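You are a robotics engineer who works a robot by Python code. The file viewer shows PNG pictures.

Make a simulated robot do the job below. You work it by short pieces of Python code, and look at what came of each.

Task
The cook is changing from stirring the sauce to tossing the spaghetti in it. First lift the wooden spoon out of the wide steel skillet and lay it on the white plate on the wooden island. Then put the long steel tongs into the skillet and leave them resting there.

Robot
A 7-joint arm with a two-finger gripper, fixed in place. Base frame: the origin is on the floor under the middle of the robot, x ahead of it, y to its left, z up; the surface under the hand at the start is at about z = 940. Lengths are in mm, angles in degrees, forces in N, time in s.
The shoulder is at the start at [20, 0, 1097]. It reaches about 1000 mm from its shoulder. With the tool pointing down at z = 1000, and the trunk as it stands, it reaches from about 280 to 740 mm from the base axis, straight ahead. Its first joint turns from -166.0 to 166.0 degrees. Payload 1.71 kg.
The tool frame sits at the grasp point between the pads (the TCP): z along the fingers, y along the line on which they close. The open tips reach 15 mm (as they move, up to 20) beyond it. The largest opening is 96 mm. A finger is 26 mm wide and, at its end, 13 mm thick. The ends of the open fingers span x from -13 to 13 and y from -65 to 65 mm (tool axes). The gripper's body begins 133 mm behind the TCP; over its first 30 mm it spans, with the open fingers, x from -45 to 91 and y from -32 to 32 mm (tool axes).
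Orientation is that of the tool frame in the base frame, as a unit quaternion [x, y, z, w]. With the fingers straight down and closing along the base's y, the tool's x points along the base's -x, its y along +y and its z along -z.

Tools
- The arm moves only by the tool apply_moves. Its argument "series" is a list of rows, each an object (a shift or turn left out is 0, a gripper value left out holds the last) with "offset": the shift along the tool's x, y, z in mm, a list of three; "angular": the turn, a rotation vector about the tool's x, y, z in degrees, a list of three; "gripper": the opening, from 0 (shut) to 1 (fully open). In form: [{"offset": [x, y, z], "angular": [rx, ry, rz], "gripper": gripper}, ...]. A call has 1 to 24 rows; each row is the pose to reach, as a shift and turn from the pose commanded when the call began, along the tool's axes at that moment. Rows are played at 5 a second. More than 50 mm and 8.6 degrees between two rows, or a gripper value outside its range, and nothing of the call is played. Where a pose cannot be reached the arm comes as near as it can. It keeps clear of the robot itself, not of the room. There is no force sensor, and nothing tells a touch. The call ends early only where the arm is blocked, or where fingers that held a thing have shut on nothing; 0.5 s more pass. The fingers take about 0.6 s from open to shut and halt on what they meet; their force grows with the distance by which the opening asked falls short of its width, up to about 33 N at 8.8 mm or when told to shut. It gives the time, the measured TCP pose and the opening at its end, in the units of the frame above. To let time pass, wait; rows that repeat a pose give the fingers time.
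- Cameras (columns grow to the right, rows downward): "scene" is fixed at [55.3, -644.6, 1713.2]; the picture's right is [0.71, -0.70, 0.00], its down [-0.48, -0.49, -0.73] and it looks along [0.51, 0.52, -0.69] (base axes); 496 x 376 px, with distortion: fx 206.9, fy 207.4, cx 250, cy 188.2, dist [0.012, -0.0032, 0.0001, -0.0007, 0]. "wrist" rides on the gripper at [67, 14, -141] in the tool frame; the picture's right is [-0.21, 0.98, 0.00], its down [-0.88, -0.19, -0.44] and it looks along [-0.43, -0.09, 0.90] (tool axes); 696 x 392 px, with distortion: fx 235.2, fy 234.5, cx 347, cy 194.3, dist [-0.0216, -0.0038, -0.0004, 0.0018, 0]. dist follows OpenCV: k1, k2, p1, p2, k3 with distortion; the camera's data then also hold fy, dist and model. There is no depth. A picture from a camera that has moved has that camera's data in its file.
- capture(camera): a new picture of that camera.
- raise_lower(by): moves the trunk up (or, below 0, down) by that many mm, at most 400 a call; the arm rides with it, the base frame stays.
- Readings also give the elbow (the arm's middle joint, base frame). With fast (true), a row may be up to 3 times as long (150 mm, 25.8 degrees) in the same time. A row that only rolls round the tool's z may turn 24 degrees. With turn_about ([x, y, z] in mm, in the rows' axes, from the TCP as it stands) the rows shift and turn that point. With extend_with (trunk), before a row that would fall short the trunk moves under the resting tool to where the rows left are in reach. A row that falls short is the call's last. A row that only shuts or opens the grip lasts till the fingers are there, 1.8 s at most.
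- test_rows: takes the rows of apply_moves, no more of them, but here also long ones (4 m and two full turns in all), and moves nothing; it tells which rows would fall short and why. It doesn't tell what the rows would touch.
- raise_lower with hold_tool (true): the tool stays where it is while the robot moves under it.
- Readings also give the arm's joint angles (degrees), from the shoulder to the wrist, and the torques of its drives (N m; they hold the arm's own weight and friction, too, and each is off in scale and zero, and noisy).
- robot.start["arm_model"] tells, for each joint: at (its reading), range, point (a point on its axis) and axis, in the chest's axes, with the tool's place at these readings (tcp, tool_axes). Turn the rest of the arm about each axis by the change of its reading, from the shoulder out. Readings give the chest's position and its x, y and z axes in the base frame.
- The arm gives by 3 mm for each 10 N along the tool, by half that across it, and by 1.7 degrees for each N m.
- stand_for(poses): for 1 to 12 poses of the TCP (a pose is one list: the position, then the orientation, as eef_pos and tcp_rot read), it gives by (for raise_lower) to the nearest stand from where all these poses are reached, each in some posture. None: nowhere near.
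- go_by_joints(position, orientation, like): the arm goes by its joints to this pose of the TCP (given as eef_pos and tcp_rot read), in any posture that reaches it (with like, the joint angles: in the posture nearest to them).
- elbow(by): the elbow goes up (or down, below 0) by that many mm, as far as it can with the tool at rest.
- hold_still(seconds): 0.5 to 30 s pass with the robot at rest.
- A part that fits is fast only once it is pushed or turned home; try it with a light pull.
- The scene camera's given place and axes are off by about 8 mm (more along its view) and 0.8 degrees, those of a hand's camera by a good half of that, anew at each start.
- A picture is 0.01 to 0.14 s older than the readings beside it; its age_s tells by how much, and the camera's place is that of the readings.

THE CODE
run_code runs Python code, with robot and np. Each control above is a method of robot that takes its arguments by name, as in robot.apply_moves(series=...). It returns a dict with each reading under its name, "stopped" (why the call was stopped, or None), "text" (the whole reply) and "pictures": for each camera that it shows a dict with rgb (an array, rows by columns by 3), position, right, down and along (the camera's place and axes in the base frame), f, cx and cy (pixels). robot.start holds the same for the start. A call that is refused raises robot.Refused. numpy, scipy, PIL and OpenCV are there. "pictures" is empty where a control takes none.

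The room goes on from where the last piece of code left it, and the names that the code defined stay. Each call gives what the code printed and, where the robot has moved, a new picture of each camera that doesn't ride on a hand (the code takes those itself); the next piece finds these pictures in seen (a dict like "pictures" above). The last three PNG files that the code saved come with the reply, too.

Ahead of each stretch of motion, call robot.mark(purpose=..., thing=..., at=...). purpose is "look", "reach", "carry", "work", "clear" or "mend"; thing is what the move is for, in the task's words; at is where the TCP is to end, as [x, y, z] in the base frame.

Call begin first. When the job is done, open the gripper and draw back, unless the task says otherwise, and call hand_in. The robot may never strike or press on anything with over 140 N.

Request:
begin()

```text
The code runs in /workdir/runs/start0.
t: 0.0
eef_pos: [343.8, 382.1, 1323.3]
tcp_rot: [0.0, 1.0, 0.0, 0.0]
grip_width: 96.0
joint angles: [-41.3, 19.5, 17.6, 56.7, -6.8, 104.0, 56.2]
joint torques: [-1.18, -16.72, -0.42, -6.94, 0.06, 0.01, 0.08]
elbow: [136.7, 120.0, 1464.2]
trunk travel left (down, up): [-175.0, 210.0]
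chest position: [17.5, -0.9, 1096.5]
chest axes: [[0.9999, -0.0002, -0.0166], [0.0002, 1.0, -0.0001], [0.0166, 0.0, 0.9999]]
at 0 s; pictures: scene
```

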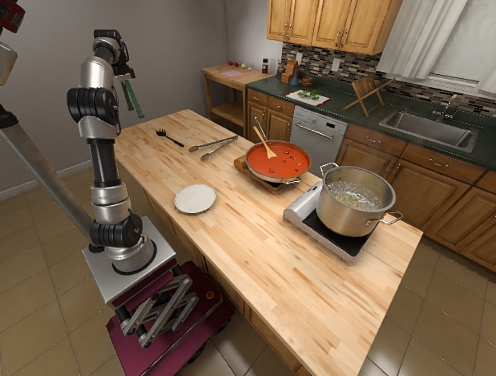

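```python
import cv2, json
from PIL import Image
print(robot.start.keys())
print(robot.start['arm_model'])
s=robot.capture(camera='scene'); w=robot.capture(camera='wrist')
print(s['text']); print(w['text'])
S=s['pictures']['scene']; W0=w['pictures']['wrist']
print({k:v for k,v in S.items() if k!='rgb'})
print({k:v for k,v in W0.items() if k!='rgb'})
def save(rgb,name,sc=2,box=None):
    im=Image.fromarray(np.asarray(rgb).astype(np.uint8))
    if box: im=im.crop(box)
    im=im.resize((int(im.width*sc),int(im.height*sc)),Image.BICUBIC); im.save(name)
save(S['rgb'],'s.png',3)
save(S['rgb'],'s2.png',7,(140,100,340,230))
save(W0['rgb'],'w.png',2)
```

```text
dict_keys(['stopped', 'text', 't', 'eef_pos', 'tcp_rot', 'grip_width', 'joint angles', 'joint torques', 'elbow', 'trunk travel left (down, up)', 'chest position', 'chest axes', 'pictures', 'arm_model'])
{'at': [-41.25, 19.5, 17.6, 56.72, -6.76, 104.01, 56.24], 'range': [[-164.0, 164.0], [-84.0, 118.0], [-147.0, 147.0], [2.0, 147.0], [-164.0, 164.0], [-115.0, 115.0], [-172.0, 172.0]], 'point': [[4.6, 0.0, -168.9], [1.8, -0.1, 0.5], [30.3, 26.5, 114.8], [115.1, 120.1, 369.6], [169.9, 196.9, 434.7], [291.9, 381.9, 494.4], [294.1, 382.0, 424.5]], 'axis': [[0.0166, 0.0001, -0.9999], [-0.6593, 0.7518, -0.0109], [0.2354, 0.2201, 0.9467], [-0.8444, 0.5286, 0.087], [0.5315, 0.8061, 0.2602], [-0.8306, 0.5562, -0.0267], [0.0326, 0.0007, -0.9995]], 'slides': [False, False, False, False, False, False, False], 'tcp': [300.2, 382.1, 237.6], 'tool_axes': [[-0.9995, 0.0005, -0.0326], [0.0005, 1.0, 0.0007], [0.0326, 0.0007, -0.9995]]}
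taken
taken
{'position': array([  55.3, -644.6, 1713.2]), 'right': array([ 0.7127, -0.7015,  0.    ]), 'down': array([-0.4806, -0.4883, -0.7284]), 'along': array([ 0.511 ,  0.5191, -0.6852]), 'f': 206.9, 'cx': 250.0, 'cy': 188.2, 'fy': 207.4, 'dist': array([ 0.012 , -0.0032,  0.0001, -0.0007,  0.    ]), 'model': 'radial', 'age_s': 0.093}
{'position': array([ 276.7,  395.6, 1464.4]), 'right': array([ 2.085e-01,  9.780e-01, -1.000e-04]), 'down': array([ 0.8757, -0.1867,  0.4454]), 'along': array([ 0.4356, -0.0929, -0.8953]), 'f': 235.2, 'cx': 347.0, 'cy': 194.3, 'fy': 234.5, 'dist': array([-0.0216, -0.0038, -0.0004,  0.0018,  0.    ]), 'model': 'radial', 'age_s': 0.036}
at 0 s; pictures: s.png, s2.png, w.png
```

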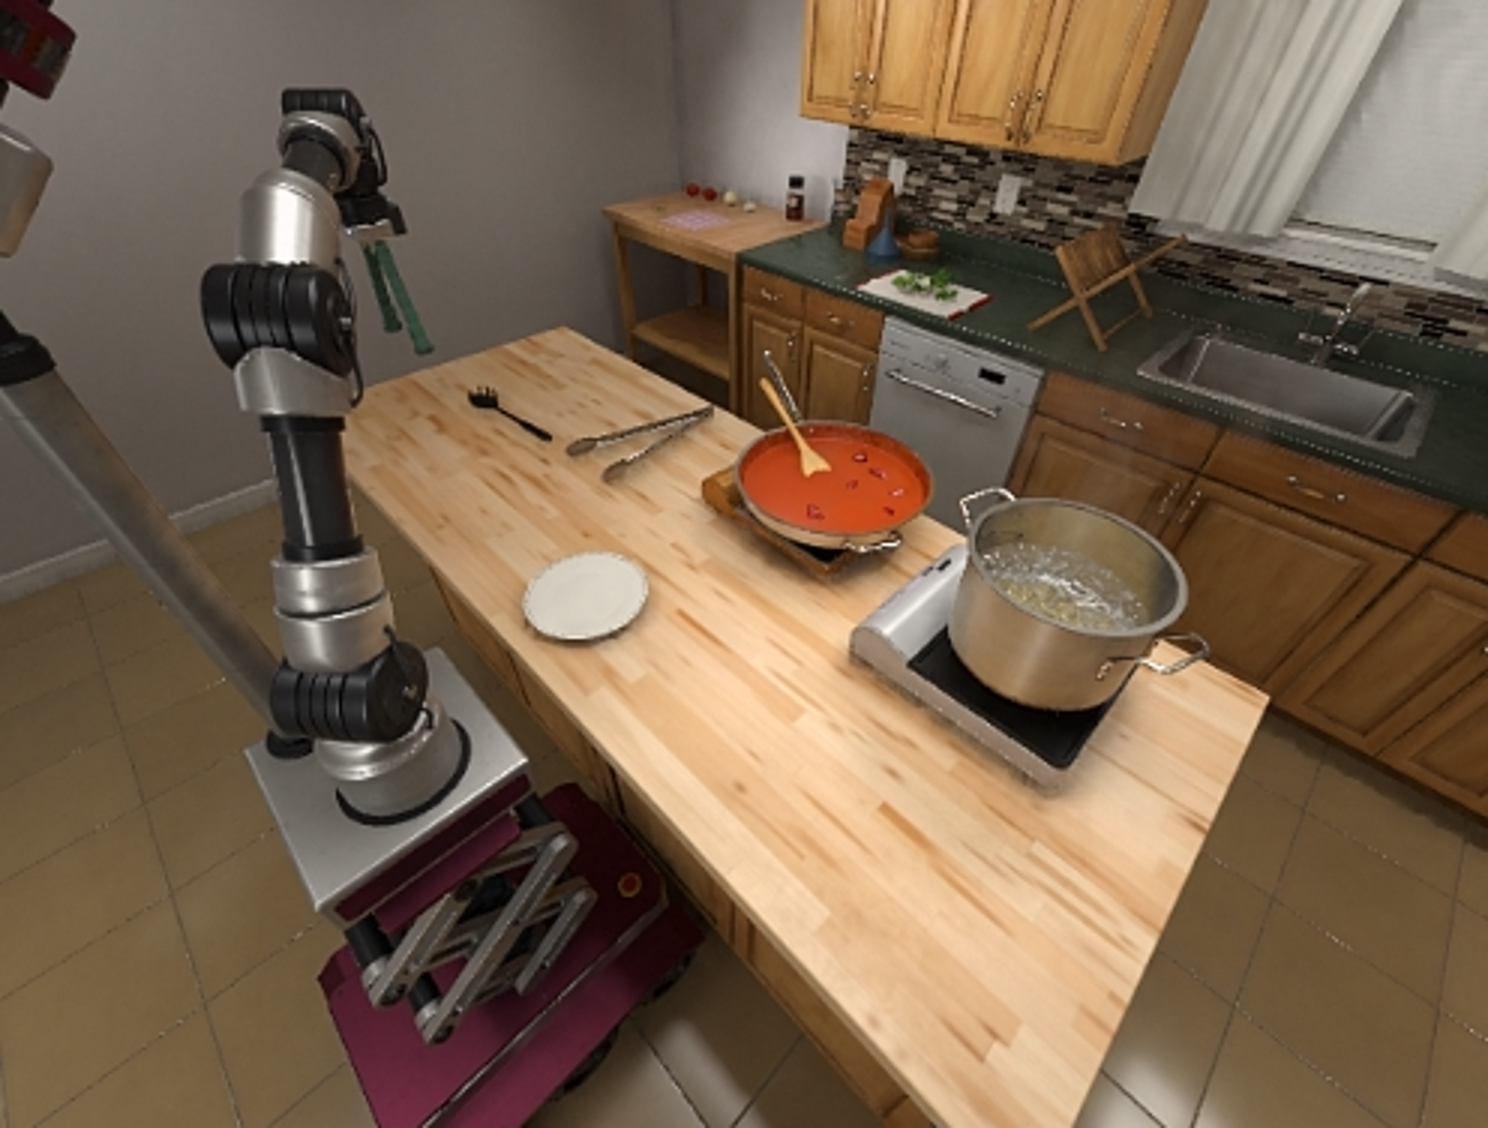

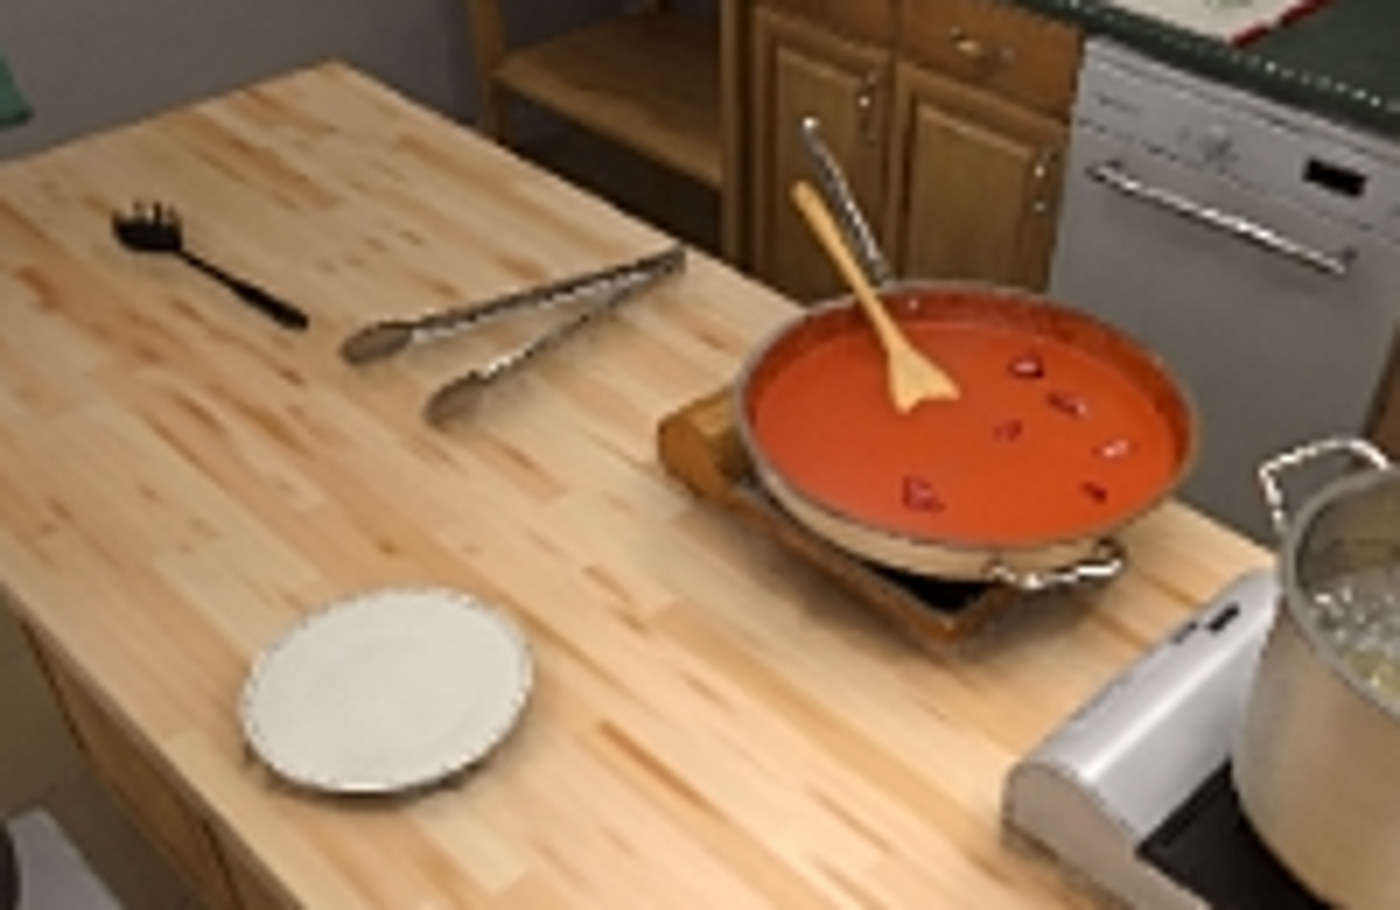

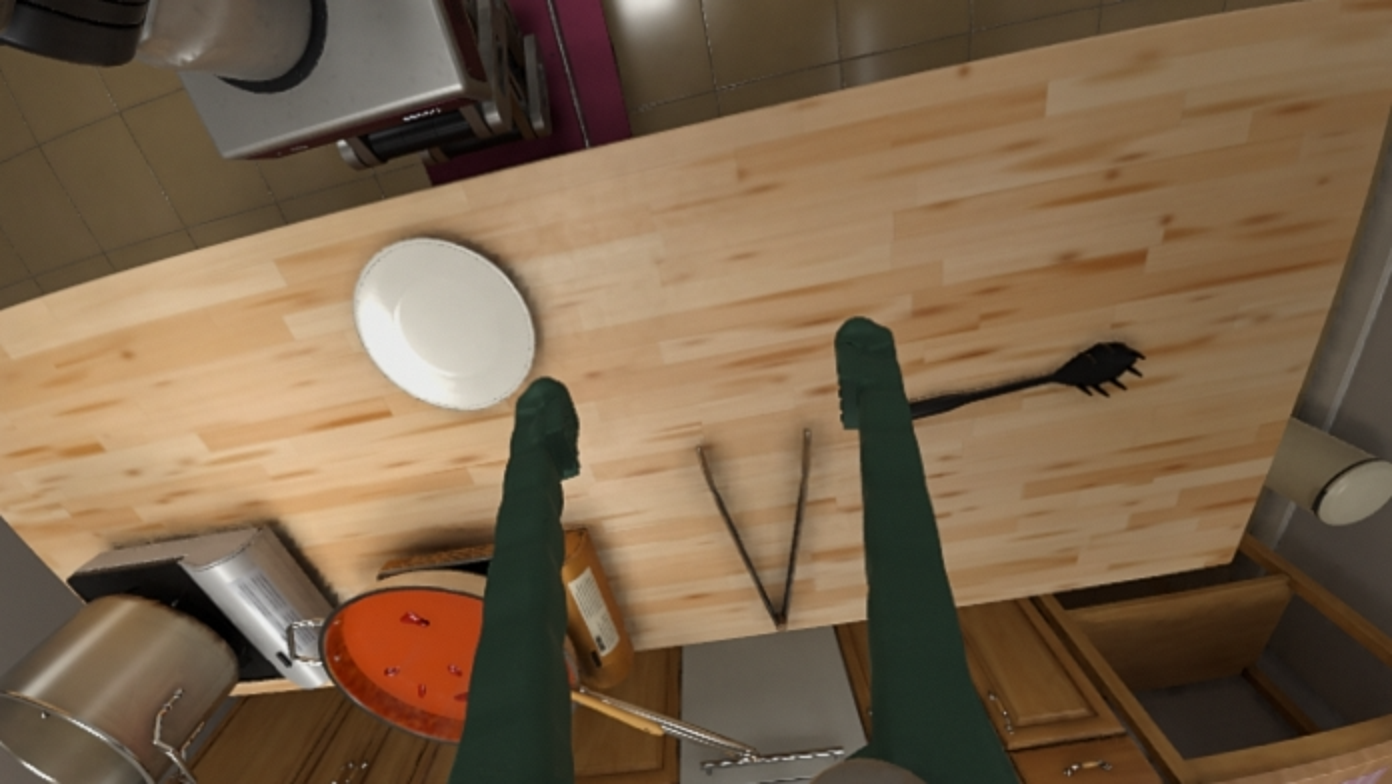

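```python
from scipy.spatial.transform import Rotation as R, Slerp
def Kd(P): return np.array([[P['f'],0,P['cx']],[0,P['fy'],P['cy']],[0,0,1]]),np.array(P['dist'],float)
def Rc(P): return np.array([P['right'],P['down'],P['along']]).T
def ray(P,u,v):
    K,d=Kd(P); n=cv2.undistortPoints(np.array([[[u,v]]],float),K,d)[0,0]
    r=Rc(P)@np.array([n[0],n[1],1]); return np.array(P['position'],float), r/np.linalg.norm(r)
def onz(P,u,v,z):
    o,r=ray(P,u,v); return o+r*(z-o[2])/r[2]
def proj(P,X):
    X=np.atleast_2d(np.array(X,float)); K,d=Kd(P)
    c=(X-P['position'])@Rc(P)
    return cv2.projectPoints(c,np.zeros(3),np.zeros(3),K,d)[0][:,0]
def tri(*obs):
    A=np.zeros((3,3));b=np.zeros(3);rs=[]
    for P,u,v in obs:
        o,r=ray(P,u,v);M=np.eye(3)-np.outer(r,r);A+=M;b+=M@o;rs.append((o,M))
    X=np.linalg.solve(A,b); return X.round(1),[round(float(np.linalg.norm(M@(X-o))),1) for o,M in rs]
np.set_printoptions(suppress=True,precision=2)
def z2(x,y): return 140+(x+.5)/7-.5,100+(y+.5)/7-.5
def w2(x,y): return (x+.5)/2-.5,(y+.5)/2-.5
print('plate',tri((S,*z2(387,690)),(W0,*w2(445,323))))
print('hinge',tri((S,*z2(682,255)),(W0,*w2(781,626))))
print('tipA',tri((S,*z2(343,352)),(W0,*w2(808,430))))
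print('tipB',tri((S,*z2(427,415)),(W0,*w2(699,447))))
print('spoon end',tri((S,*z2(800,187)),(W0,*w2(662,732))))
print('pan handle end',tri((S,*z2(808,122)),(W0,*w2(752,752))))
print('corner',tri((S,*z2(337,60)),(W0,*w2(1232,561))))
save(W0['rgb'],'w.png',5,(140,240,420,392))
save(S['rgb'],'s2.png',12,(230,105,320,195))
```

```text
plate (array([378. ,  80.1, 949.3]), [5.8, 5.8])
hinge (array([945.6, 389.3, 965.3]), [10.2, 10.2])
tipA (array([592.3, 468.7, 967.4]), [8.9, 8.9])
tipB (array([591.6, 333. , 964.1]), [8.4, 8.4])
spoon end (array([ 933. ,  208.9, 1108.4]), [8.6, 8.6])
pan handle end (array([1049.5,  314.6, 1093.4]), [4.2, 4.2])
corner (array([ 958.6, 1066.4,  966.8]), [9.4, 9.4])
at 0 s; pictures: w.png, s2.png
```

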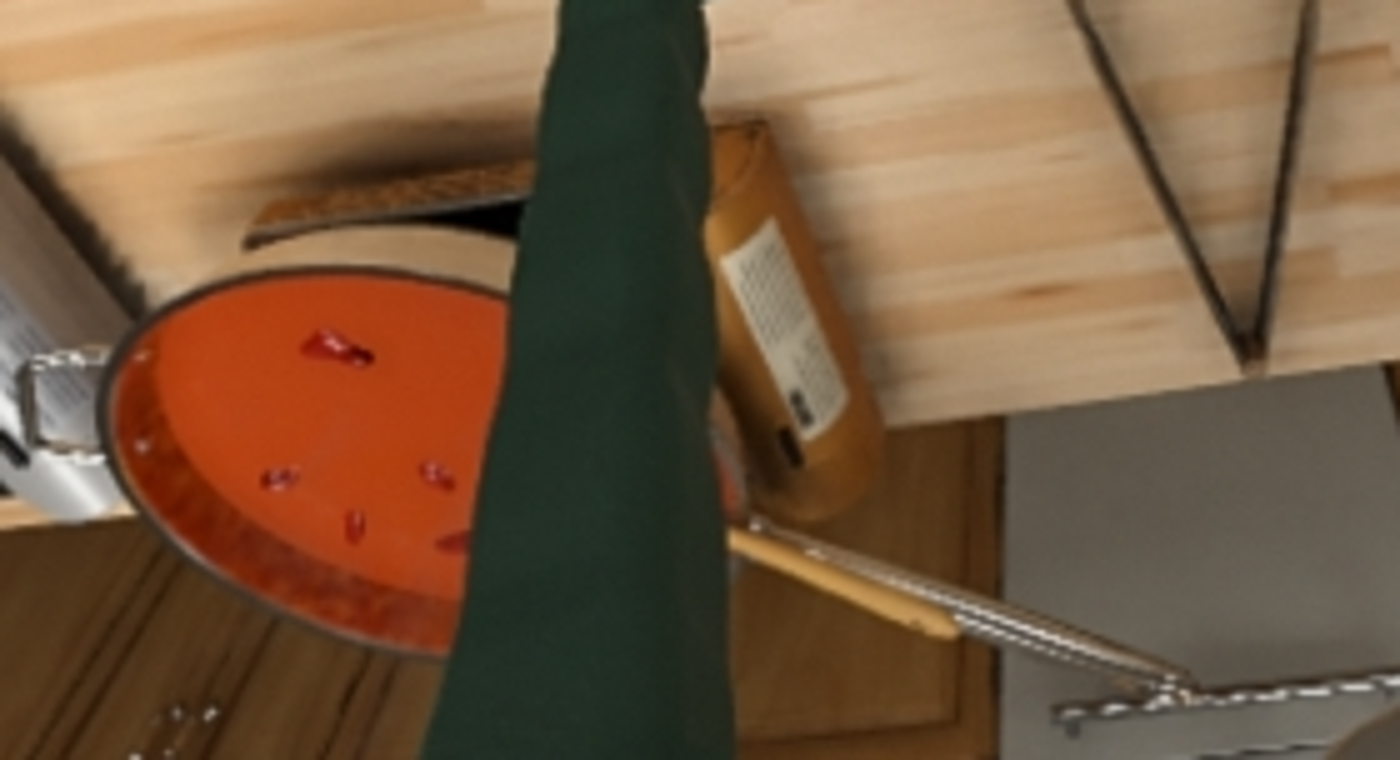

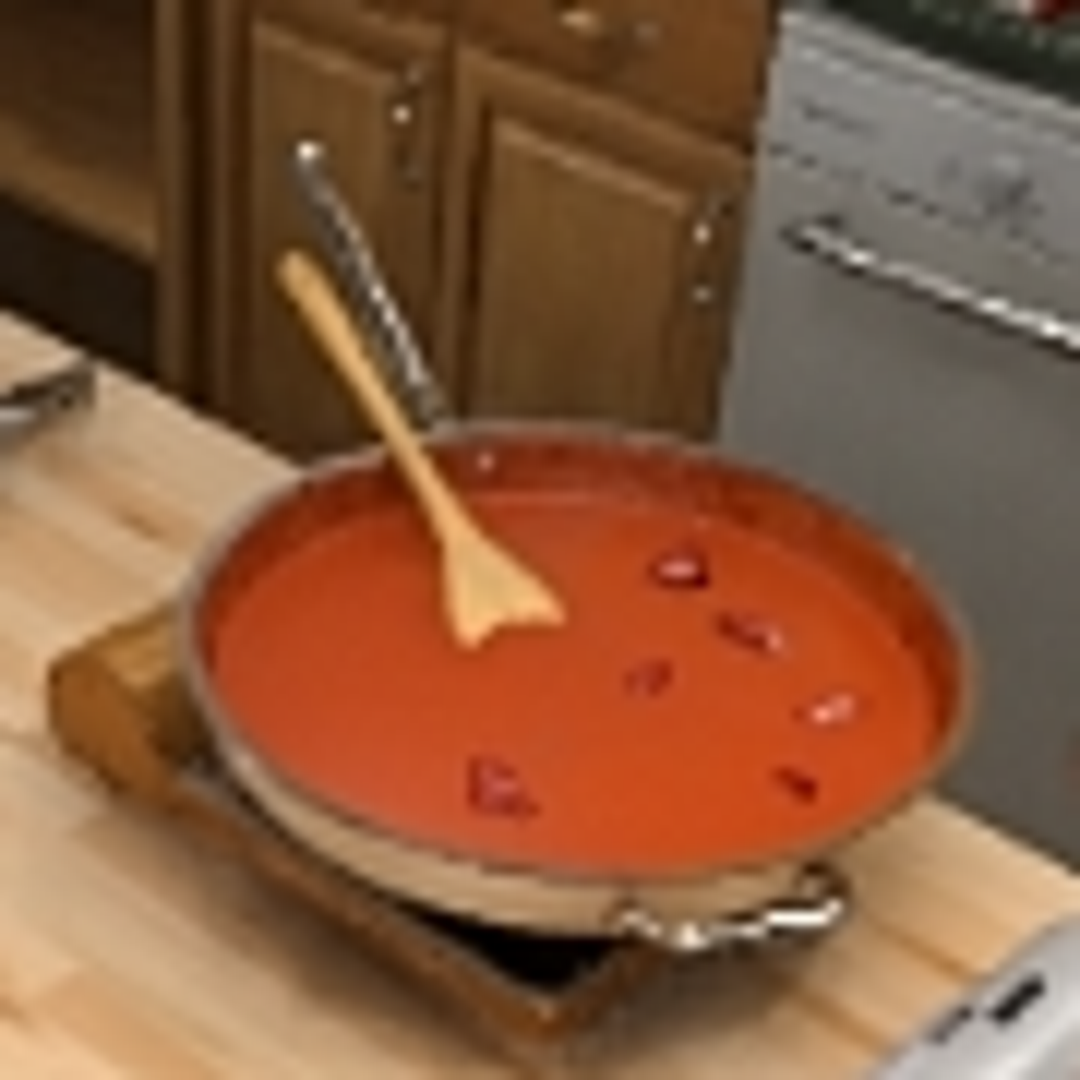

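```python
def ortho(P,z,x0,x1,y0,y1,res=1.):
    xs=np.arange(x1,x0,-res); ys=np.arange(y1,y0,-res)
    X,Y=np.meshgrid(xs,ys,indexing='ij')
    pts=np.stack([X.ravel(),Y.ravel(),np.full(X.size,z)],1)
    c=(pts-P['position'])@Rc(P); x=c[:,0]/c[:,2]; y=c[:,1]/c[:,2]; r2=x*x+y*y
    k1,k2,p1,p2,k3=P['dist']; f=1+k1*r2+k2*r2*r2
    u=P['f']*(x*f+2*p1*x*y+p2*(r2+2*x*x))+P['cx']; v=P['fy']*(y*f+p1*(r2+2*y*y)+2*p2*x*y)+P['cy']
    bad=(c[:,2]<=0)|(r2>5); u[bad]=-10
    return cv2.remap(np.asarray(P['rgb']).astype(np.uint8),u.reshape(X.shape).astype(np.float32),v.reshape(X.shape).astype(np.float32),cv2.INTER_CUBIC)
a=ortho(S,940,200,1100,-500,1200); b=ortho(W0,940,200,1100,-500,1200)
save(a,'a.png',.9); save(b,'b.png',.9)
```

```text
at 0 s; pictures: a.png, b.png
```

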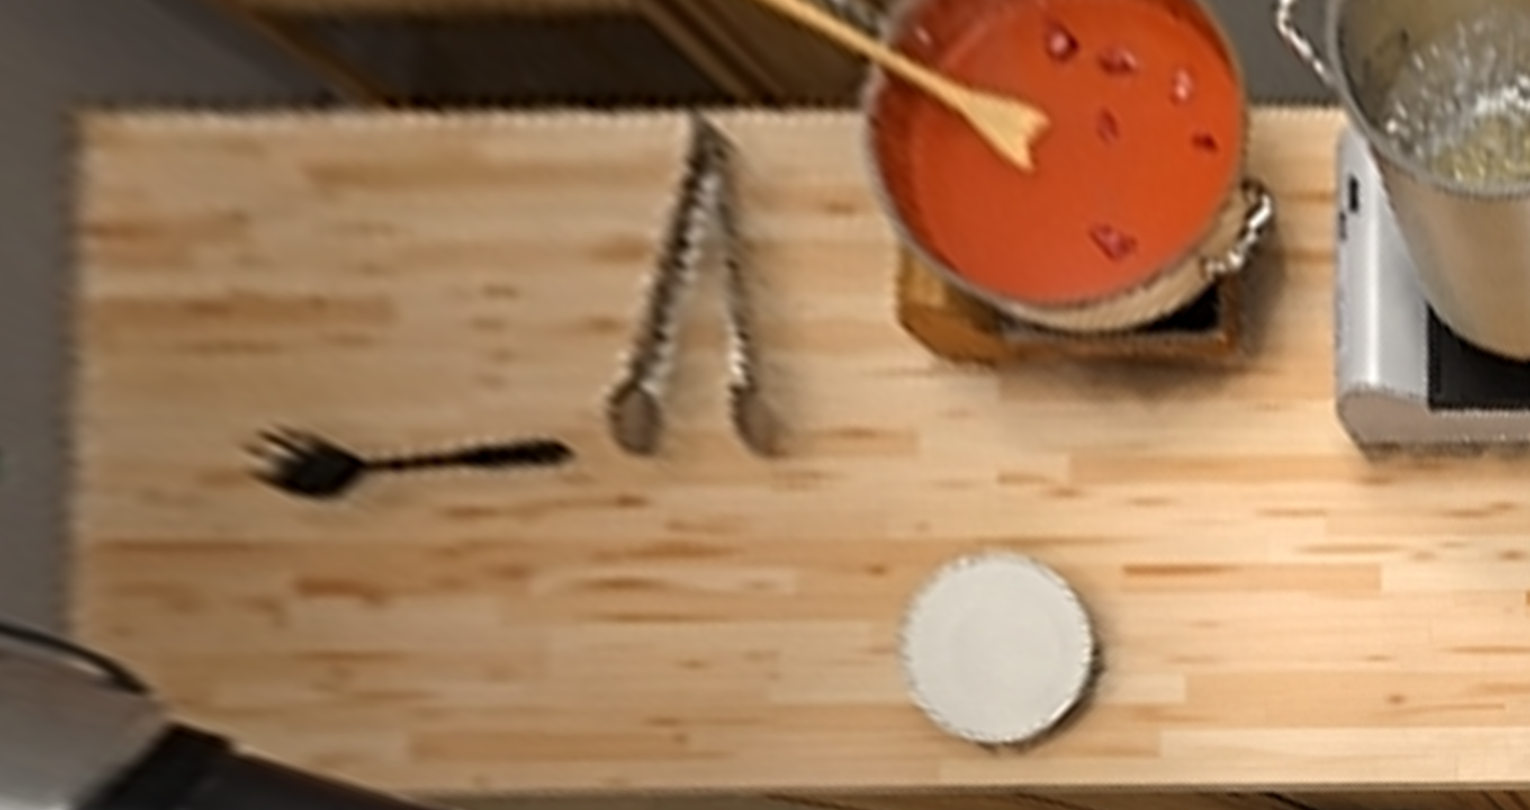

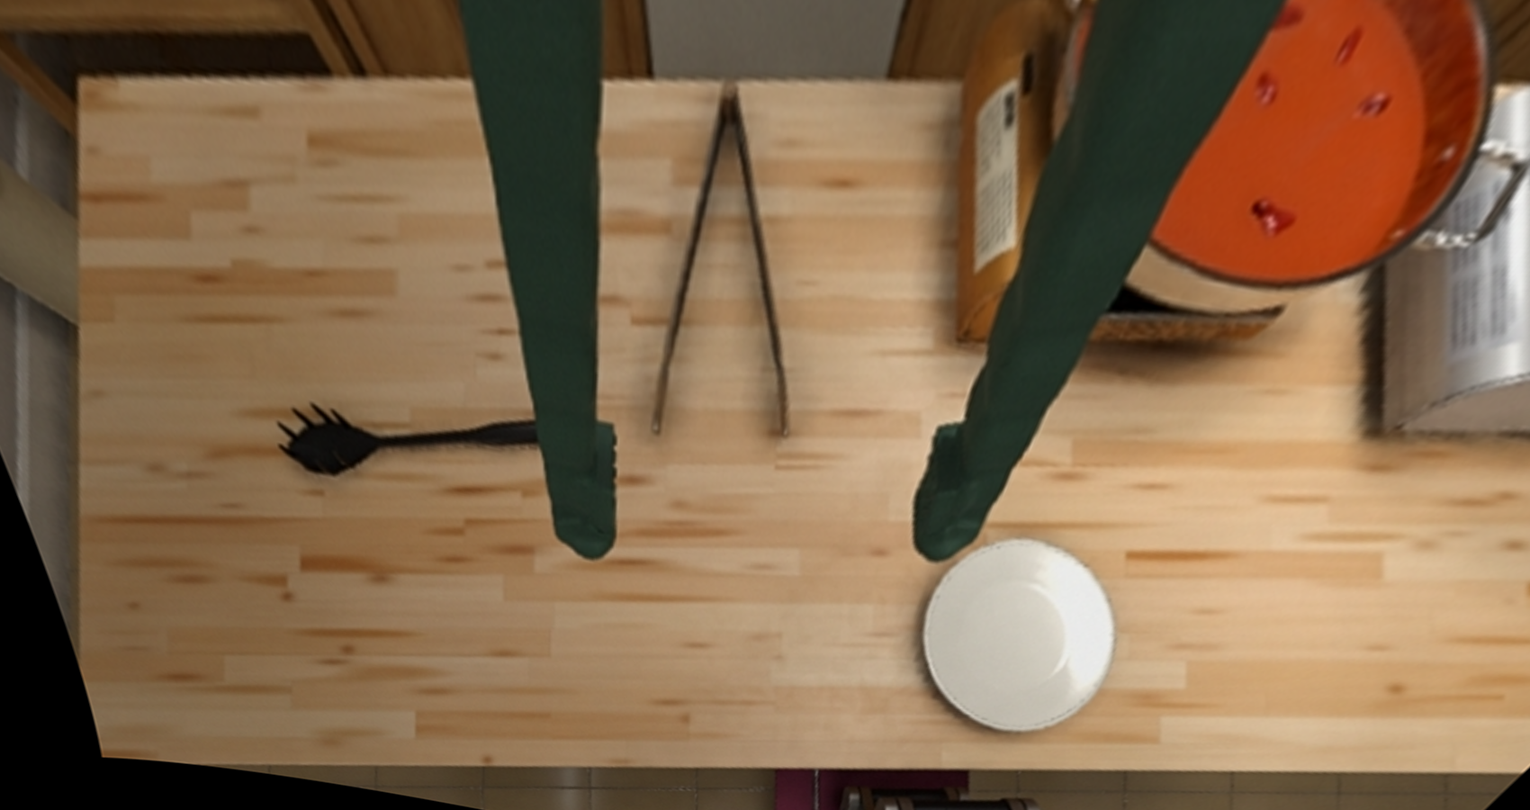

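```python
from scipy.optimize import least_squares
def adj(P,p):
    Q=dict(P); M=Rc(P); M2=M@R.from_rotvec(np.radians(p[3:6])).as_matrix()
    Q['position']=np.array(P['position'])+M@p[:3]; Q['right'],Q['down'],Q['along']=M2.T; return Q
def woodmask(im):
    h=cv2.cvtColor(im,cv2.COLOR_RGB2HSV)
    return ((h[...,0]>=9)&(h[...,0]<=22)&(h[...,1]>40)&(h[...,1]<185)&(h[...,2]>125))
def hp(im):
    g=im[...,2].astype(np.float32)+im[...,1]; return cv2.GaussianBlur(g,(0,0),1.2)-cv2.GaussianBlur(g,(0,0),10)
def match(A,B,Aa,Ba,z=940,sr=22,hw=25,thr=.7,step=20):
    res=2.;x0,x1,y0,y1=200,1040,-700,1150
    a=ortho(Aa,z,x0,x1,y0,y1,res);b=ortho(Ba,z,x0,x1,y0,y1,res)
    ma,mb=woodmask(a),woodmask(b);ga,gb=hp(a),hp(b);out=[]
    for i in range(hw+sr,a.shape[0]-hw-sr,step):
        for j in range(hw+sr,a.shape[1]-hw-sr,step):
            if ma[i-hw-3:i+hw+3,j-hw-3:j+hw+3].mean()<.998: continue
            c=cv2.matchTemplate(gb[i-hw-sr:i+hw+sr,j-hw-sr:j+hw+sr],ga[i-hw:i+hw,j-hw:j+hw],cv2.TM_CCOEFF_NORMED)
            k,l=np.unravel_index(c.argmax(),c.shape)
            if c[k,l]<thr or k in(0,2*sr) or l in (0,2*sr): continue
            i2,j2=i+k-sr,j+l-sr
            if mb[i2-hw:i2+hw,j2-hw:j2+hw].mean()<.998: continue
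            di=.5*(c[k-1,l]-c[k+1,l])/(c[k-1,l]-2*c[k,l]+c[k+1,l]);dj=.5*(c[k,l-1]-c[k,l+1])/(c[k,l-1]-2*c[k,l]+c[k,l+1])
            out.append(np.r_[proj(Aa,[x1-i*res,y1-j*res,z])[0],proj(Ba,[x1-(i2+di)*res,y1-(j2+dj)*res,z])[0]])
    return np.array(out)
def onzv(P,uv,z):
    K,d=Kd(P); n=cv2.undistortPoints(np.ascontiguousarray(uv,dtype=float).reshape(-1,1,2),K,d)[:,0]
    r=np.c_[n,np.ones(len(n))]@Rc(P).T; o=np.array(P['position']); return o+r*((z-o[2])/r[:,2])[:,None]
views={'S':S,'W0':W0}; M={('S','W0'):match(S,W0,S,W0)}
print(len(M[('S','W0')]))
def cam(n,p): return adj(views[n],p[:6] if n[0]=='S' else p[6:12])
def resid(p):
    r=[p[:3]/np.array([6,6,10]),p[3:6]/.6,p[6:9]/3.5,p[9:12]/.35,[(p[12]-940)/4]]
    for (a,b),m in M.items():
        if len(m)==0: continue
        d=(onzv(cam(a,p),m[:,:2],p[12])-onzv(cam(b,p),m[:,2:],p[12]))[:,:2]
        r.append((d/np.array([1.5,3.])).ravel())
    return np.concatenate(r)
sol=least_squares(resid,np.r_[np.zeros(12),940],loss='soft_l1'); cal=sol.x; print(cal, np.median(np.abs(sol.fun[13:])))
Sa,Wa=cam('S',cal),cam('W0',cal)
def z3(x,y): return 230+(x+.5)/12-.5,105+(y+.5)/12-.5
def w3(x,y): return 140+(x+.5)/5-.5,240+(y+.5)/5-.5
print('plate',tri((Sa,*z2(387,690)),(Wa,*w2(445,323))))
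print('hinge',tri((Sa,*z2(682,255)),(Wa,*w2(781,626))))
print('tipA',tri((Sa,*z2(343,352)),(Wa,*w2(808,430))))
print('tipB',tri((Sa,*z2(427,415)),(Wa,*w2(699,447))))
print('spoon end',tri((Sa,*z3(288,256)),(Wa,*w3(958,630))))
print('pan handle end',tri((Sa,*z3(306,150)),(Wa,*w3(1185,690))))
print('corner',tri((Sa,*z2(337,60)),(Wa,*w2(1232,561))))
for a,b in [((497,788),(338,348)),((795,785),(280,478)),((830,708),(355,525)),((650,678),(436,475))]:
    print('bit',tri((Sa,*z3(*a)),(Wa,*w3(*b))))
rimS=[z3(*p) for p in [(187,620),(230,530),(320,470),(480,432),(600,430),(750,465),(880,540),(955,630),(965,700),(920,790),(800,858),(650,885),(500,872),(350,820),(240,735)]]
rimW=[w3(*p) for p in [(103,410),(125,345),(200,293),(330,269),(430,277),(500,292),(130,487),(200,560),(300,622),(400,652)]]
def fitcirc(obs,x0):
    def f(c): return np.concatenate([np.linalg.norm(onzv(P,np.array(uv),c[2])[:,:2]-c[:2],axis=1)-c[3] for P,uv in obs])
    s=least_squares(f,x0); return s.x,np.abs(s.fun).mean()
print(fitcirc([(Sa,rimS),(Wa,rimW)],[800,0,1060,170]))
```

```text
193
[ -5.21  -1.    13.5    0.39   0.69  -0.08  -1.69   0.06   1.37   0.41
   0.07  -0.32 942.33] 0.21458613413670946
plate (array([383.7,  79. , 951.3]), [2.4, 2.4])
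hinge (array([960.7, 392.1, 957.3]), [0.7, 0.7])
tipA (array([602.2, 469.6, 961.3]), [1.1, 1.1])
tipB (array([599.7, 332.1, 960.5]), [0.9, 0.9])
spoon end (array([ 942.9,  211. , 1105.4]), [0.3, 0.3])
pan handle end (array([1067.4,  318.1, 1088.2]), [1.4, 1.4])
corner (array([1005.5, 1117.8,  934.7]), [1.5, 1.5])
bit (array([ 755.2, -102.3, 1029.2]), [0.9, 0.9])
bit (array([ 854.2, -192.3, 1029.3]), [1.0, 1.0])
bit (array([ 909.6, -170.8, 1029.2]), [1.3, 1.3])
bit (array([ 870.6,  -97.3, 1028.8]), [0.5, 0.5])
(array([ 840.54,  -73.02, 1058.91,  177.37]), np.float64(1.6722378556858883))
at 0 s; pictures: none, as the robot has not moved
```

```python
e1,e2=onz(Sa,*z3(465,648),1026),onz(Sa,*z3(565,620),1026); print(e1,e2,(e1+e2)/2)
E=np.array([942.9,211,1105.4]);B=(e1+e2)/2; u=(E-B)/np.linalg.norm(E-B); print(u,np.linalg.norm(E-B),np.degrees(np.arcsin(u[2])),np.degrees(np.arctan2(u[1],u[0])))
C=np.array([840.5,-73,1059])
for t in range(0,300,20):
    p=B+u*t; print(t,p,np.linalg.norm((p-C)[:2]).round(1))
print('handle root',onz(Sa,*z3(440,420),1050))
plS=[z2(*p) for p in [(241,705),(270,645),(340,602),(420,588),(490,608),(531,660),(515,720),(460,768),(370,792),(285,772)]]
plW=[w2(*p) for p in [(354,305),(370,262),(420,238),(480,255),(522,298),(536,345),(515,390),(468,409),(410,395),(370,355)]]
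print(fitcirc([(Sa,plS),(Wa,plW)],[380,80,960,100]))
def pose(r): return np.array(r['eef_pos'],float),R.from_quat(r['tcp_rot'])
cur=[np.array([343.8,382.1,1323.3]),R.from_quat([0,1,0,0])]
def frame(z,y):
    z=np.array(z,float);z/=np.linalg.norm(z);y=np.array(y,float);y-=z*(y@z);y/=np.linalg.norm(y);return R.from_matrix(np.array([np.cross(y,z),y,z]).T)
def row(p,Q,g=None,base=None):
    p0,Q0=base or cur
    d={'offset':[float(x) for x in Q0.inv().apply(np.array(p)-p0)],'angular':[float(x) for x in np.degrees((Q0.inv()*Q).as_rotvec())]}
    if g is not None:d['gripper']=float(g)
    return d
def ori(yaw,tilt,roll=0):
    return R.from_euler('z',yaw,degrees=True)*R.from_euler('x',roll,degrees=True)*R.from_euler('y',-tilt,degrees=True)*R.from_quat([0,1,0,0])
print(ori(68,20).as_matrix())
for tilt in (20,30,40):
  for roll in (0,-15,-30):
    G=B+u*170
    print(tilt,roll,ori(68,tilt,roll).as_matrix()[:,2],robot.test_rows(series=[row(G,ori(68,tilt,roll))])['text'], robot.stand_for(poses=[list(G)+list(ori(68,tilt,roll).as_quat())])['text'])
```

```text
[ 830.81  -18.02 1026.  ] [ 883.11  -36.25 1026.  ] [ 856.96  -27.14 1026.  ]
[0.32 0.9  0.3 ] 265.32867627403886 17.41265104670164 70.15644286504876
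0 [ 856.96  -27.14 1026.  ] 48.7
20 [ 863.44   -9.19 1031.99] 67.8
40 [ 869.92    8.76 1037.97] 86.9
60 [ 876.39   26.71 1043.96] 106.0
80 [ 882.87   44.66 1049.94] 125.1
100 [ 889.35   62.61 1055.93] 144.1
120 [ 895.83   80.56 1061.91] 163.2
140 [ 902.31   98.52 1067.9 ] 182.3
160 [ 908.78  116.47 1073.88] 201.4
180 [ 915.26  134.42 1079.87] 220.5
200 [ 921.74  152.37 1085.85] 239.6
220 [ 928.22  170.32 1091.84] 258.6
240 [ 934.7   188.27 1097.82] 277.7
260 [ 941.17  206.22 1103.81] 296.8
280 [ 947.65  224.17 1109.79] 315.9
handle root [ 948.79  105.11 1050.  ]
(array([389.11,  79.28, 956.63, 102.23]), np.float64(0.6512689218517224))
[[-0.35 -0.93  0.13]
 [-0.87  0.37  0.32]
 [-0.34 -0.   -0.94]]
20 0 [ 0.13  0.32 -0.94] would fall short: row 1 (row 1: the arm is stretched; short by 239.0 mm and 25.0 degrees; no clear posture reaches the last pose from here; with extend_with the robot looks for a place from which the rows are in reach) by: None
20 -15 [ 0.35  0.23 -0.91] would fall short: row 1 (row 1: the arm is stretched; short by 166.0 mm and 18.0 degrees; no clear posture reaches the last pose from here; with extend_with the robot looks for a place from which the rows are in reach) by: None
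20 -30 [ 0.56  0.14 -0.81] would fall short: row 1 (row 1: the arm is stretched; short by 63.0 mm and 8.0 degrees; no clear posture reaches the last pose from here; it does with the tool turned by [-6.0, -28.0, -9.0] degrees about the base axes; with extend_with the robot looks for a place from which the rows are in reach) by: None
30 0 [ 0.19  0.46 -0.87] would fall short: row 1 (row 1: the arm is stretched; short by 190.0 mm and 21.0 degrees; no clear posture reaches the last pose from here; with extend_with the robot looks for a place from which the rows are in reach) by: None
30 -15 [ 0.4   0.38 -0.84] would fall short: row 1 (row 1: the arm is stretched; short by 116.0 mm and 13.0 degrees; no clear posture reaches the last pose from here; with extend_with the robot looks for a place from which the rows are in reach) by: None
30 -30 [ 0.59  0.3  -0.75] would fall short: row 1 (row 1: the arm is stretched; short by 26.0 mm and 3.0 degrees; the last pose is in reach with the trunk moved by 100.0 mm; with extend_with the robot looks for a place from which the rows are in reach) by: None
40 0 [ 0.24  0.6  -0.77] would fall short: row 1 (row 1: the arm is stretched; short by 145.0 mm and 17.0 degrees; no clear posture reaches the last pose from here; with extend_with the robot looks for a place from which the rows are in reach) by: None
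40 -15 [ 0.42  0.52 -0.74] would fall short: row 1 (row 1: the arm is stretched; short by 81.0 mm and 10.0 degrees; no clear posture reaches the last pose from here; it does with the tool turned by [-4.0, -23.0, -19.0] degrees about the base axes; with extend_with the robot looks for a place from which the rows are in reach) by: None
40 -30 [ 0.6   0.45 -0.66] would fall short: row 1 (row 1: the arm is stretched; short by 10.0 mm and 1.0 degrees; the last pose is in reach with the trunk moved by 50.0 mm; with extend_with the robot looks for a place from which the rows are in reach) by: None
at 0 s; pictures: scene
```

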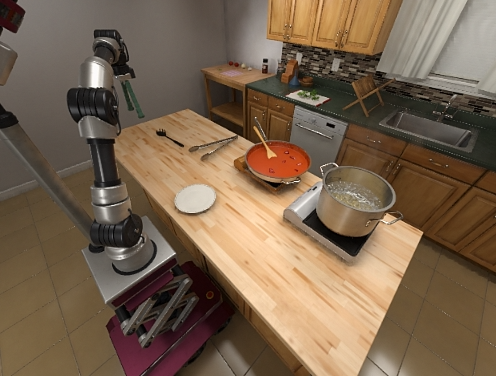

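```python
AM=robot.start['arm_model']; q_at=np.array(AM['at']); rng=np.array(AM['range'])
chest=[np.array(robot.start['chest position']),np.array(robot.start['chest axes']).T]
def fk(q,dz=0):
    Rm=np.eye(3);t=np.zeros(3);pts=[]
    for i in range(7):
        a=np.array(AM['axis'][i]);a/=np.linalg.norm(a);p=np.array(AM['point'][i]);pts.append(Rm@p+t)
        Ri=R.from_rotvec(a*np.radians(q[i]-q_at[i])).as_matrix(); t=Rm@(p-Ri@p)+t; Rm=Rm@Ri
    c=chest[0]+[0,0,dz]
    return c+chest[1]@(Rm@np.array(AM['tcp'])+t),R.from_matrix(chest[1]@Rm@np.array(AM['tool_axes']).T),c+np.array(pts)@chest[1].T
def ik(p,Q,q0,dz=0):
    def f(q):
        a,b,_=fk(q,dz); return np.r_[a-p,np.degrees((b*Q.inv()).as_rotvec())*4,(q-q0)*.02]
    s=least_squares(f,np.clip(q0,rng[:,0]+.1,rng[:,1]-.1),bounds=(rng[:,0],rng[:,1])); return s.x,np.linalg.norm(s.fun[:6])
def sim(ps,q,n=8,dz=0):
    for (p0,Q0),(p1,Q1) in zip(ps[:-1],ps[1:]):
        sl=Slerp([0,1],R.concatenate([Q0,Q1]));me=0
        for s in np.linspace(0,1,n+1)[1:]:
            q,e=ik(p0+(np.array(p1)-p0)*s,sl(s),q,dz);me=max(me,e)
        print(np.round(p1),q.round(0),round(e,1),round(me,1),'elbow',fk(q,dz)[2][3].round(0))
    return q
G=B+u*175
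for tilt,roll in [(25,-40),(30,-38),(30,-42),(35,-38),(20,-45)]:
    print(tilt,roll,robot.test_rows(series=[row(G,ori(70,tilt,roll))])['text'])
Qg=ori(70,30,-40); zg=Qg.apply([0,0,1]); print(Qg.as_matrix())
F=R.from_euler('z',180,degrees=True)
Qt=ori(-1,46)*F; Qp=ori(-20,60)*F
for yaw in (70,100,130):
    print(yaw)
    d=np.array([np.cos(np.radians(yaw)),np.sin(np.radians(yaw)),0]); Pp=np.array([389,79,970])+d*145; Qpl=R.from_euler('z',yaw,degrees=True)*R.from_euler('y',12,degrees=True)*R.from_euler('z',-70,degrees=True)*Qg
    sim([tuple(cur),(G-120*zg,Qg),(G,Qg),(G+[-30,0,90],Qg),(Pp+[0,0,80],Qpl),(Pp,Qpl),(Pp+[0,0,120],Qpl),(np.array([740,396,1060.]),Qt),(np.array([805,396,960.]),Qt),(np.array([780,396,1150.]),Qt),(np.array([920,-110,1160.]),Qp),(np.array([940,-110,1060.]),Qp)],q_at.copy())
```

```text
25 -40 every row is in reach
30 -38 every row is in reach
30 -42 every row is in reach
35 -38 every row is in reach
20 -45 every row is in reach
[[ 0.01 -0.72  0.69]
 [-0.92  0.26  0.28]
 [-0.38 -0.64 -0.66]]
70
[ 830.   96. 1158.] [ 16.  46.  38.  62. -20.  31. -67.] 0.0 0.0 elbow [ 325.  -62. 1355.]
[ 914.  130. 1078.] [  4.  67.  36.  31. -23.  40. -72.] 0.0 0.0 elbow [ 402.   -2. 1229.]
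[ 884.  130. 1168.] [  5.  58.  36.  35. -22.  45. -69.] 0.0 0.0 elbow [ 376.   -8. 1287.]
[ 439.  215. 1050.] [ -40.    6.   -5.  138. -100.   15.   45.] 0.0 0.2 elbow [  84.   49. 1493.]
[439. 215. 970.] [ -29.   18.    7.  142. -137.   25.   84.] 0.0 0.0 elbow [ 158.   82. 1468.]
[ 439.  215. 1090.] [-36.   1.  -1. 134. -70.  16.  15.] 0.0 0.0 elbow [  59.   27. 1498.]
[ 740.  396. 1060.] [ -28.   53.   19.   59.  -63.   46. -108.] 0.0 0.0 elbow [ 315.  171. 1313.]
[805. 396. 960.] [ -28.   70.   20.   39.  -63.   44. -114.] 0.0 0.0 elbow [ 359.  192. 1202.]
[ 780.  396. 1150.] [ -29.   61.   26.   26.  -56.   62. -131.] 0.0 0.0 elbow [ 333.  194. 1262.]
[ 920. -110. 1160.] [  10.   56.   21.   42.  -58.   33. -131.] 0.0 0.0 elbow [ 371.  -47. 1290.]
[ 940. -110. 1060.] [   7.   64.   14.   42.  -63.   25. -121.] 0.0 0.0 elbow [ 395.  -39. 1241.]
100
[ 830.   96. 1158.] [ 16.  46.  38.  62. -20.  31. -67.] 0.0 0.0 elbow [ 325.  -62. 1355.]
[ 914.  130. 1078.] [  4.  67.  36.  31. -23.  40. -72.] 0.0 0.0 elbow [ 402.   -2. 1229.]
[ 884.  130. 1168.] [  5.  58.  36.  35. -22.  45. -69.] 0.0 0.0 elbow [ 376.   -8. 1287.]
[ 364.  222. 1050.] [ 76.   8. 107. 147. -17.  -4. -69.] 3.5 3.5 elbow [  66.  -37. 1497.]
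[364. 222. 970.] [  7.  15.  36. 147. -10. -14. -80.] 25.6 25.6 elbow [ 153.    6. 1479.]
[ 364.  222. 1090.] [ 96.  13. 129. 144. -33.   4. -52.] 0.0 22.4 elbow [  42.  -71. 1495.]
[ 740.  396. 1060.] [ 122.  -60.  129.   59.   24.   35. -152.] 0.0 0.2 elbow [ 237.  288. 1279.]
[805. 396. 960.] [ 133.  -75.  130.   39.   26.   37. -148.] 0.0 0.0 elbow [ 309.  269. 1179.]
[ 780.  396. 1150.] [ 135.  -64.  129.   26.   24.   57. -150.] 0.0 0.0 elbow [ 306.  239. 1252.]
[ 920. -110. 1160.] [ 164.  -62.  125.   45.   39.   28. -172.] 14.9 14.9 elbow [ 380.   70. 1265.]
[ 940. -110. 1060.] [ 164.  -72.  121.   44.   47.   22. -172.] 16.1 16.1 elbow [ 402.   75. 1202.]
130
[ 830.   96. 1158.] [ 16.  46.  38.  62. -20.  31. -67.] 0.0 0.0 elbow [ 325.  -62. 1355.]
[ 914.  130. 1078.] [  4.  67.  36.  31. -23.  40. -72.] 0.0 0.0 elbow [ 402.   -2. 1229.]
[ 884.  130. 1168.] [  5.  58.  36.  35. -22.  45. -69.] 0.0 0.0 elbow [ 376.   -8. 1287.]
[ 296.  190. 1050.] [ 74.  41. 107. 147. -34.  19. -88.] 13.8 13.8 elbow [ 125. -237. 1408.]
[296. 190. 970.] [ 46. 103. 117. 147. -86.  80. -48.] 36.1 36.1 elbow [ 316. -264. 1021.]
[ 296.  190. 1090.] [ 35.  97. 143. 146. -75.  93. -33.] 0.0 33.0 elbow [ 362. -214. 1078.]
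[ 740.  396. 1060.] [ -10.   78.   93.   59. -125.   82. -110.] 0.0 0.0 elbow [ 401.  102. 1180.]
[805. 396. 960.] [ -16.   87.   90.   39. -128.   68. -117.] 0.0 0.0 elbow [ 396.  145. 1121.]
[ 780.  396. 1150.] [ -22.   72.   95.   26. -122.   77. -131.] 0.0 0.0 elbow [ 359.  180. 1222.]
[ 920. -110. 1160.] [  23.   76.   97.   42. -127.   60. -133.] 0.0 0.0 elbow [ 394. -115. 1198.]
[ 940. -110. 1060.] [  22.   84.   94.   42. -133.   54. -127.] 0.0 0.0 elbow [ 404. -116. 1145.]
at 0 s; pictures: scene
```

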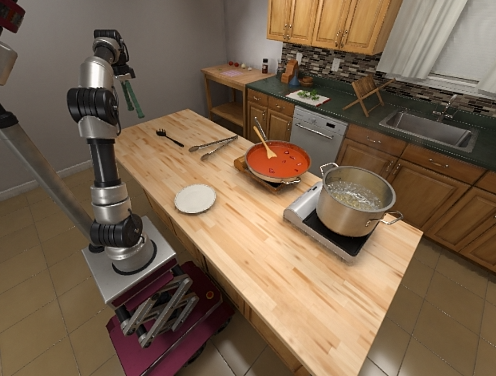

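```python
from scipy.ndimage import gaussian_filter1d
grip=[1.0]; last=[robot.start]
def plan(wps,v=40,w=7.,blend=0,ease=True):
    # wps: (pos,rot,grip) ; v mm/row ; w deg/row
    P=[cur[0]]+[np.array(x[0],float) for x in wps];Q=[cur[1]]+[x[1] for x in wps];g=[grip[0]]
    for x in wps: g.append(x[2] if len(x)>2 and x[2] is not None else g[-1])
    L=[max(np.linalg.norm(P[i+1]-P[i])/v,np.degrees((Q[i].inv()*Q[i+1]).magnitude())/w,1e-3) for i in range(len(wps))]
    T=np.r_[0,np.cumsum(L)];N=600;s=np.linspace(0,T[-1],N)
    Ps=np.array([np.interp(s,T,np.array(P)[:,k]) for k in range(3)]).T;Qs=Slerp(T,R.concatenate(Q))(s).as_quat()
    for i in range(1,N):
        if Qs[i]@Qs[i-1]<0:Qs[i]*=-1
    X=np.c_[Ps,Qs]
    if blend:
        sg=blend/T[-1]*N;pad=min(int(4*sg)+1,N-1);X=gaussian_filter1d(np.pad(X,((pad,pad),(0,0)),'reflect',reflect_type='odd'),sg,axis=0)[pad:-pad]
    n=1
    while True:
        k=np.arange(n);wt=np.minimum(1,np.minimum((k+1)/2.5,(n-k)/3.)) if ease else np.ones(n)
        if wt.sum()>=T[-1]:break
        n+=1
    ss=np.cumsum(wt)/wt.sum()*T[-1];out=[]
    for a in ss:
        x=np.array([np.interp(a,s,X[:,k]) for k in range(7)]);out.append((x[:3],R.from_quat(x[3:]),float(np.clip(np.interp(a,T,g),0,1))))
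    return out
def go(wps,test=False,**k):
    pl=plan(wps,**k)
    for i in range(0,len(pl),24):
        part=pl[i:i+24];rows=[row(*x) for x in part]
        t=robot.test_rows(series=rows)['text']
        if test or 'every row' not in t: print(len(pl),'rows:',t); return None
        r=robot.apply_moves(series=rows);last[0]=r
        cur[0],cur[1]=part[-1][:2];grip[0]=part[-1][2]
        p,Q=pose(r);print(len(rows),'rows',r['stopped'],'t',r['t'],p,'err',p-cur[0],np.degrees((Q*cur[1].inv()).as_rotvec()),'w',r['grip_width'],r['joint angles'],'elbow',r['elbow'],r['chest position'])
        if r['stopped']: print(r['text']); return None
    return r
def snap(n,c='wrist'):
    views[n]=robot.capture(camera=c)['pictures'][c]; return views[n]
Qg=ori(70,26,-41); zg=Qg.apply([0,0,1])
for yaw in (40,20,0):
    print(yaw)
    d=np.array([np.cos(np.radians(yaw)),np.sin(np.radians(yaw)),0]); Pp=np.array([389,79,970])+d*145; Qpl=R.from_euler('z',yaw,degrees=True)*R.from_euler('y',12,degrees=True)*R.from_euler('z',-70,degrees=True)*Qg
    sim([(G+[-30,0,90],Qg),(Pp+[0,0,80],Qpl),(Pp,Qpl),(Pp+[0,0,120],Qpl),(np.array([740,396,1060.]),Qt)],np.array([5,58,36,35,-22,45,-69.]))
pre=G-110*zg+[0,0,10]
robot.mark(purpose='reach',thing='wooden spoon',at=[float(x) for x in G])
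r=go([(pre,Qg,.6)])
W1=snap('W1');save(W1['rgb'],'w.png',2)
```

```text
40
[ 500.  172. 1050.] [-49.  17. -15. 122. -61.  35.  32.] 0.0 0.0 elbow [ 129.  110. 1470.]
[500. 172. 970.] [-52.  27. -19. 125. -77.  27.  53.] 0.0 0.0 elbow [ 162.  163. 1438.]
[ 500.  172. 1090.] [-48.  13. -13. 119. -55.  39.  23.] 0.0 0.0 elbow [ 113.   90. 1480.]
[ 740.  396. 1060.] [ -30.   52.   15.   59.  -59.   44. -109.] 0.0 0.0 elbow [ 310.  177. 1315.]
20
[ 525.  129. 1050.] [-44.  23. -15. 112. -50.  46.  34.] 0.0 0.0 elbow [ 164.  127. 1452.]
[525. 129. 970.] [-46.  32. -17. 116. -57.  37.  46.] 0.0 0.0 elbow [ 196.  166. 1420.]
[ 525.  129. 1090.] [-44.  20. -14. 109. -48.  51.  28.] 0.0 0.0 elbow [ 149.  111. 1463.]
[ 740.  396. 1060.] [ -29.   52.   16.   59.  -60.   45. -109.] 0.0 0.0 elbow [ 311.  175. 1314.]
0
[ 534.   79. 1050.] [-40.  28. -16. 104. -42.  57.  37.] 0.0 0.0 elbow [ 197.  132. 1435.]
[534.  79. 970.] [-40.  36. -17. 108. -44.  48.  46.] 0.0 0.0 elbow [ 228.  161. 1403.]
[ 534.   79. 1090.] [-39.  25. -16. 101. -40.  61.  33.] 0.0 0.0 elbow [ 183.  120. 1446.]
[ 740.  396. 1060.] [ -29.   52.   17.   59.  -61.   45. -108.] 0.0 0.0 elbow [ 313.  174. 1314.]
17 rows None t 4.8 [ 836.5  103.9 1160.5] err [ 0.3  -2.9  -2.49] [-0.1   0.11 -0.08] w 56.8 [11.1, 40.8, 30.5, 65.9, -21.2, 30.0, -61.8] elbow [304.8, -38.9, 1378.9] [17.5, -1.0, 1096.6]
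at 5 s; pictures: scene, w.png
```

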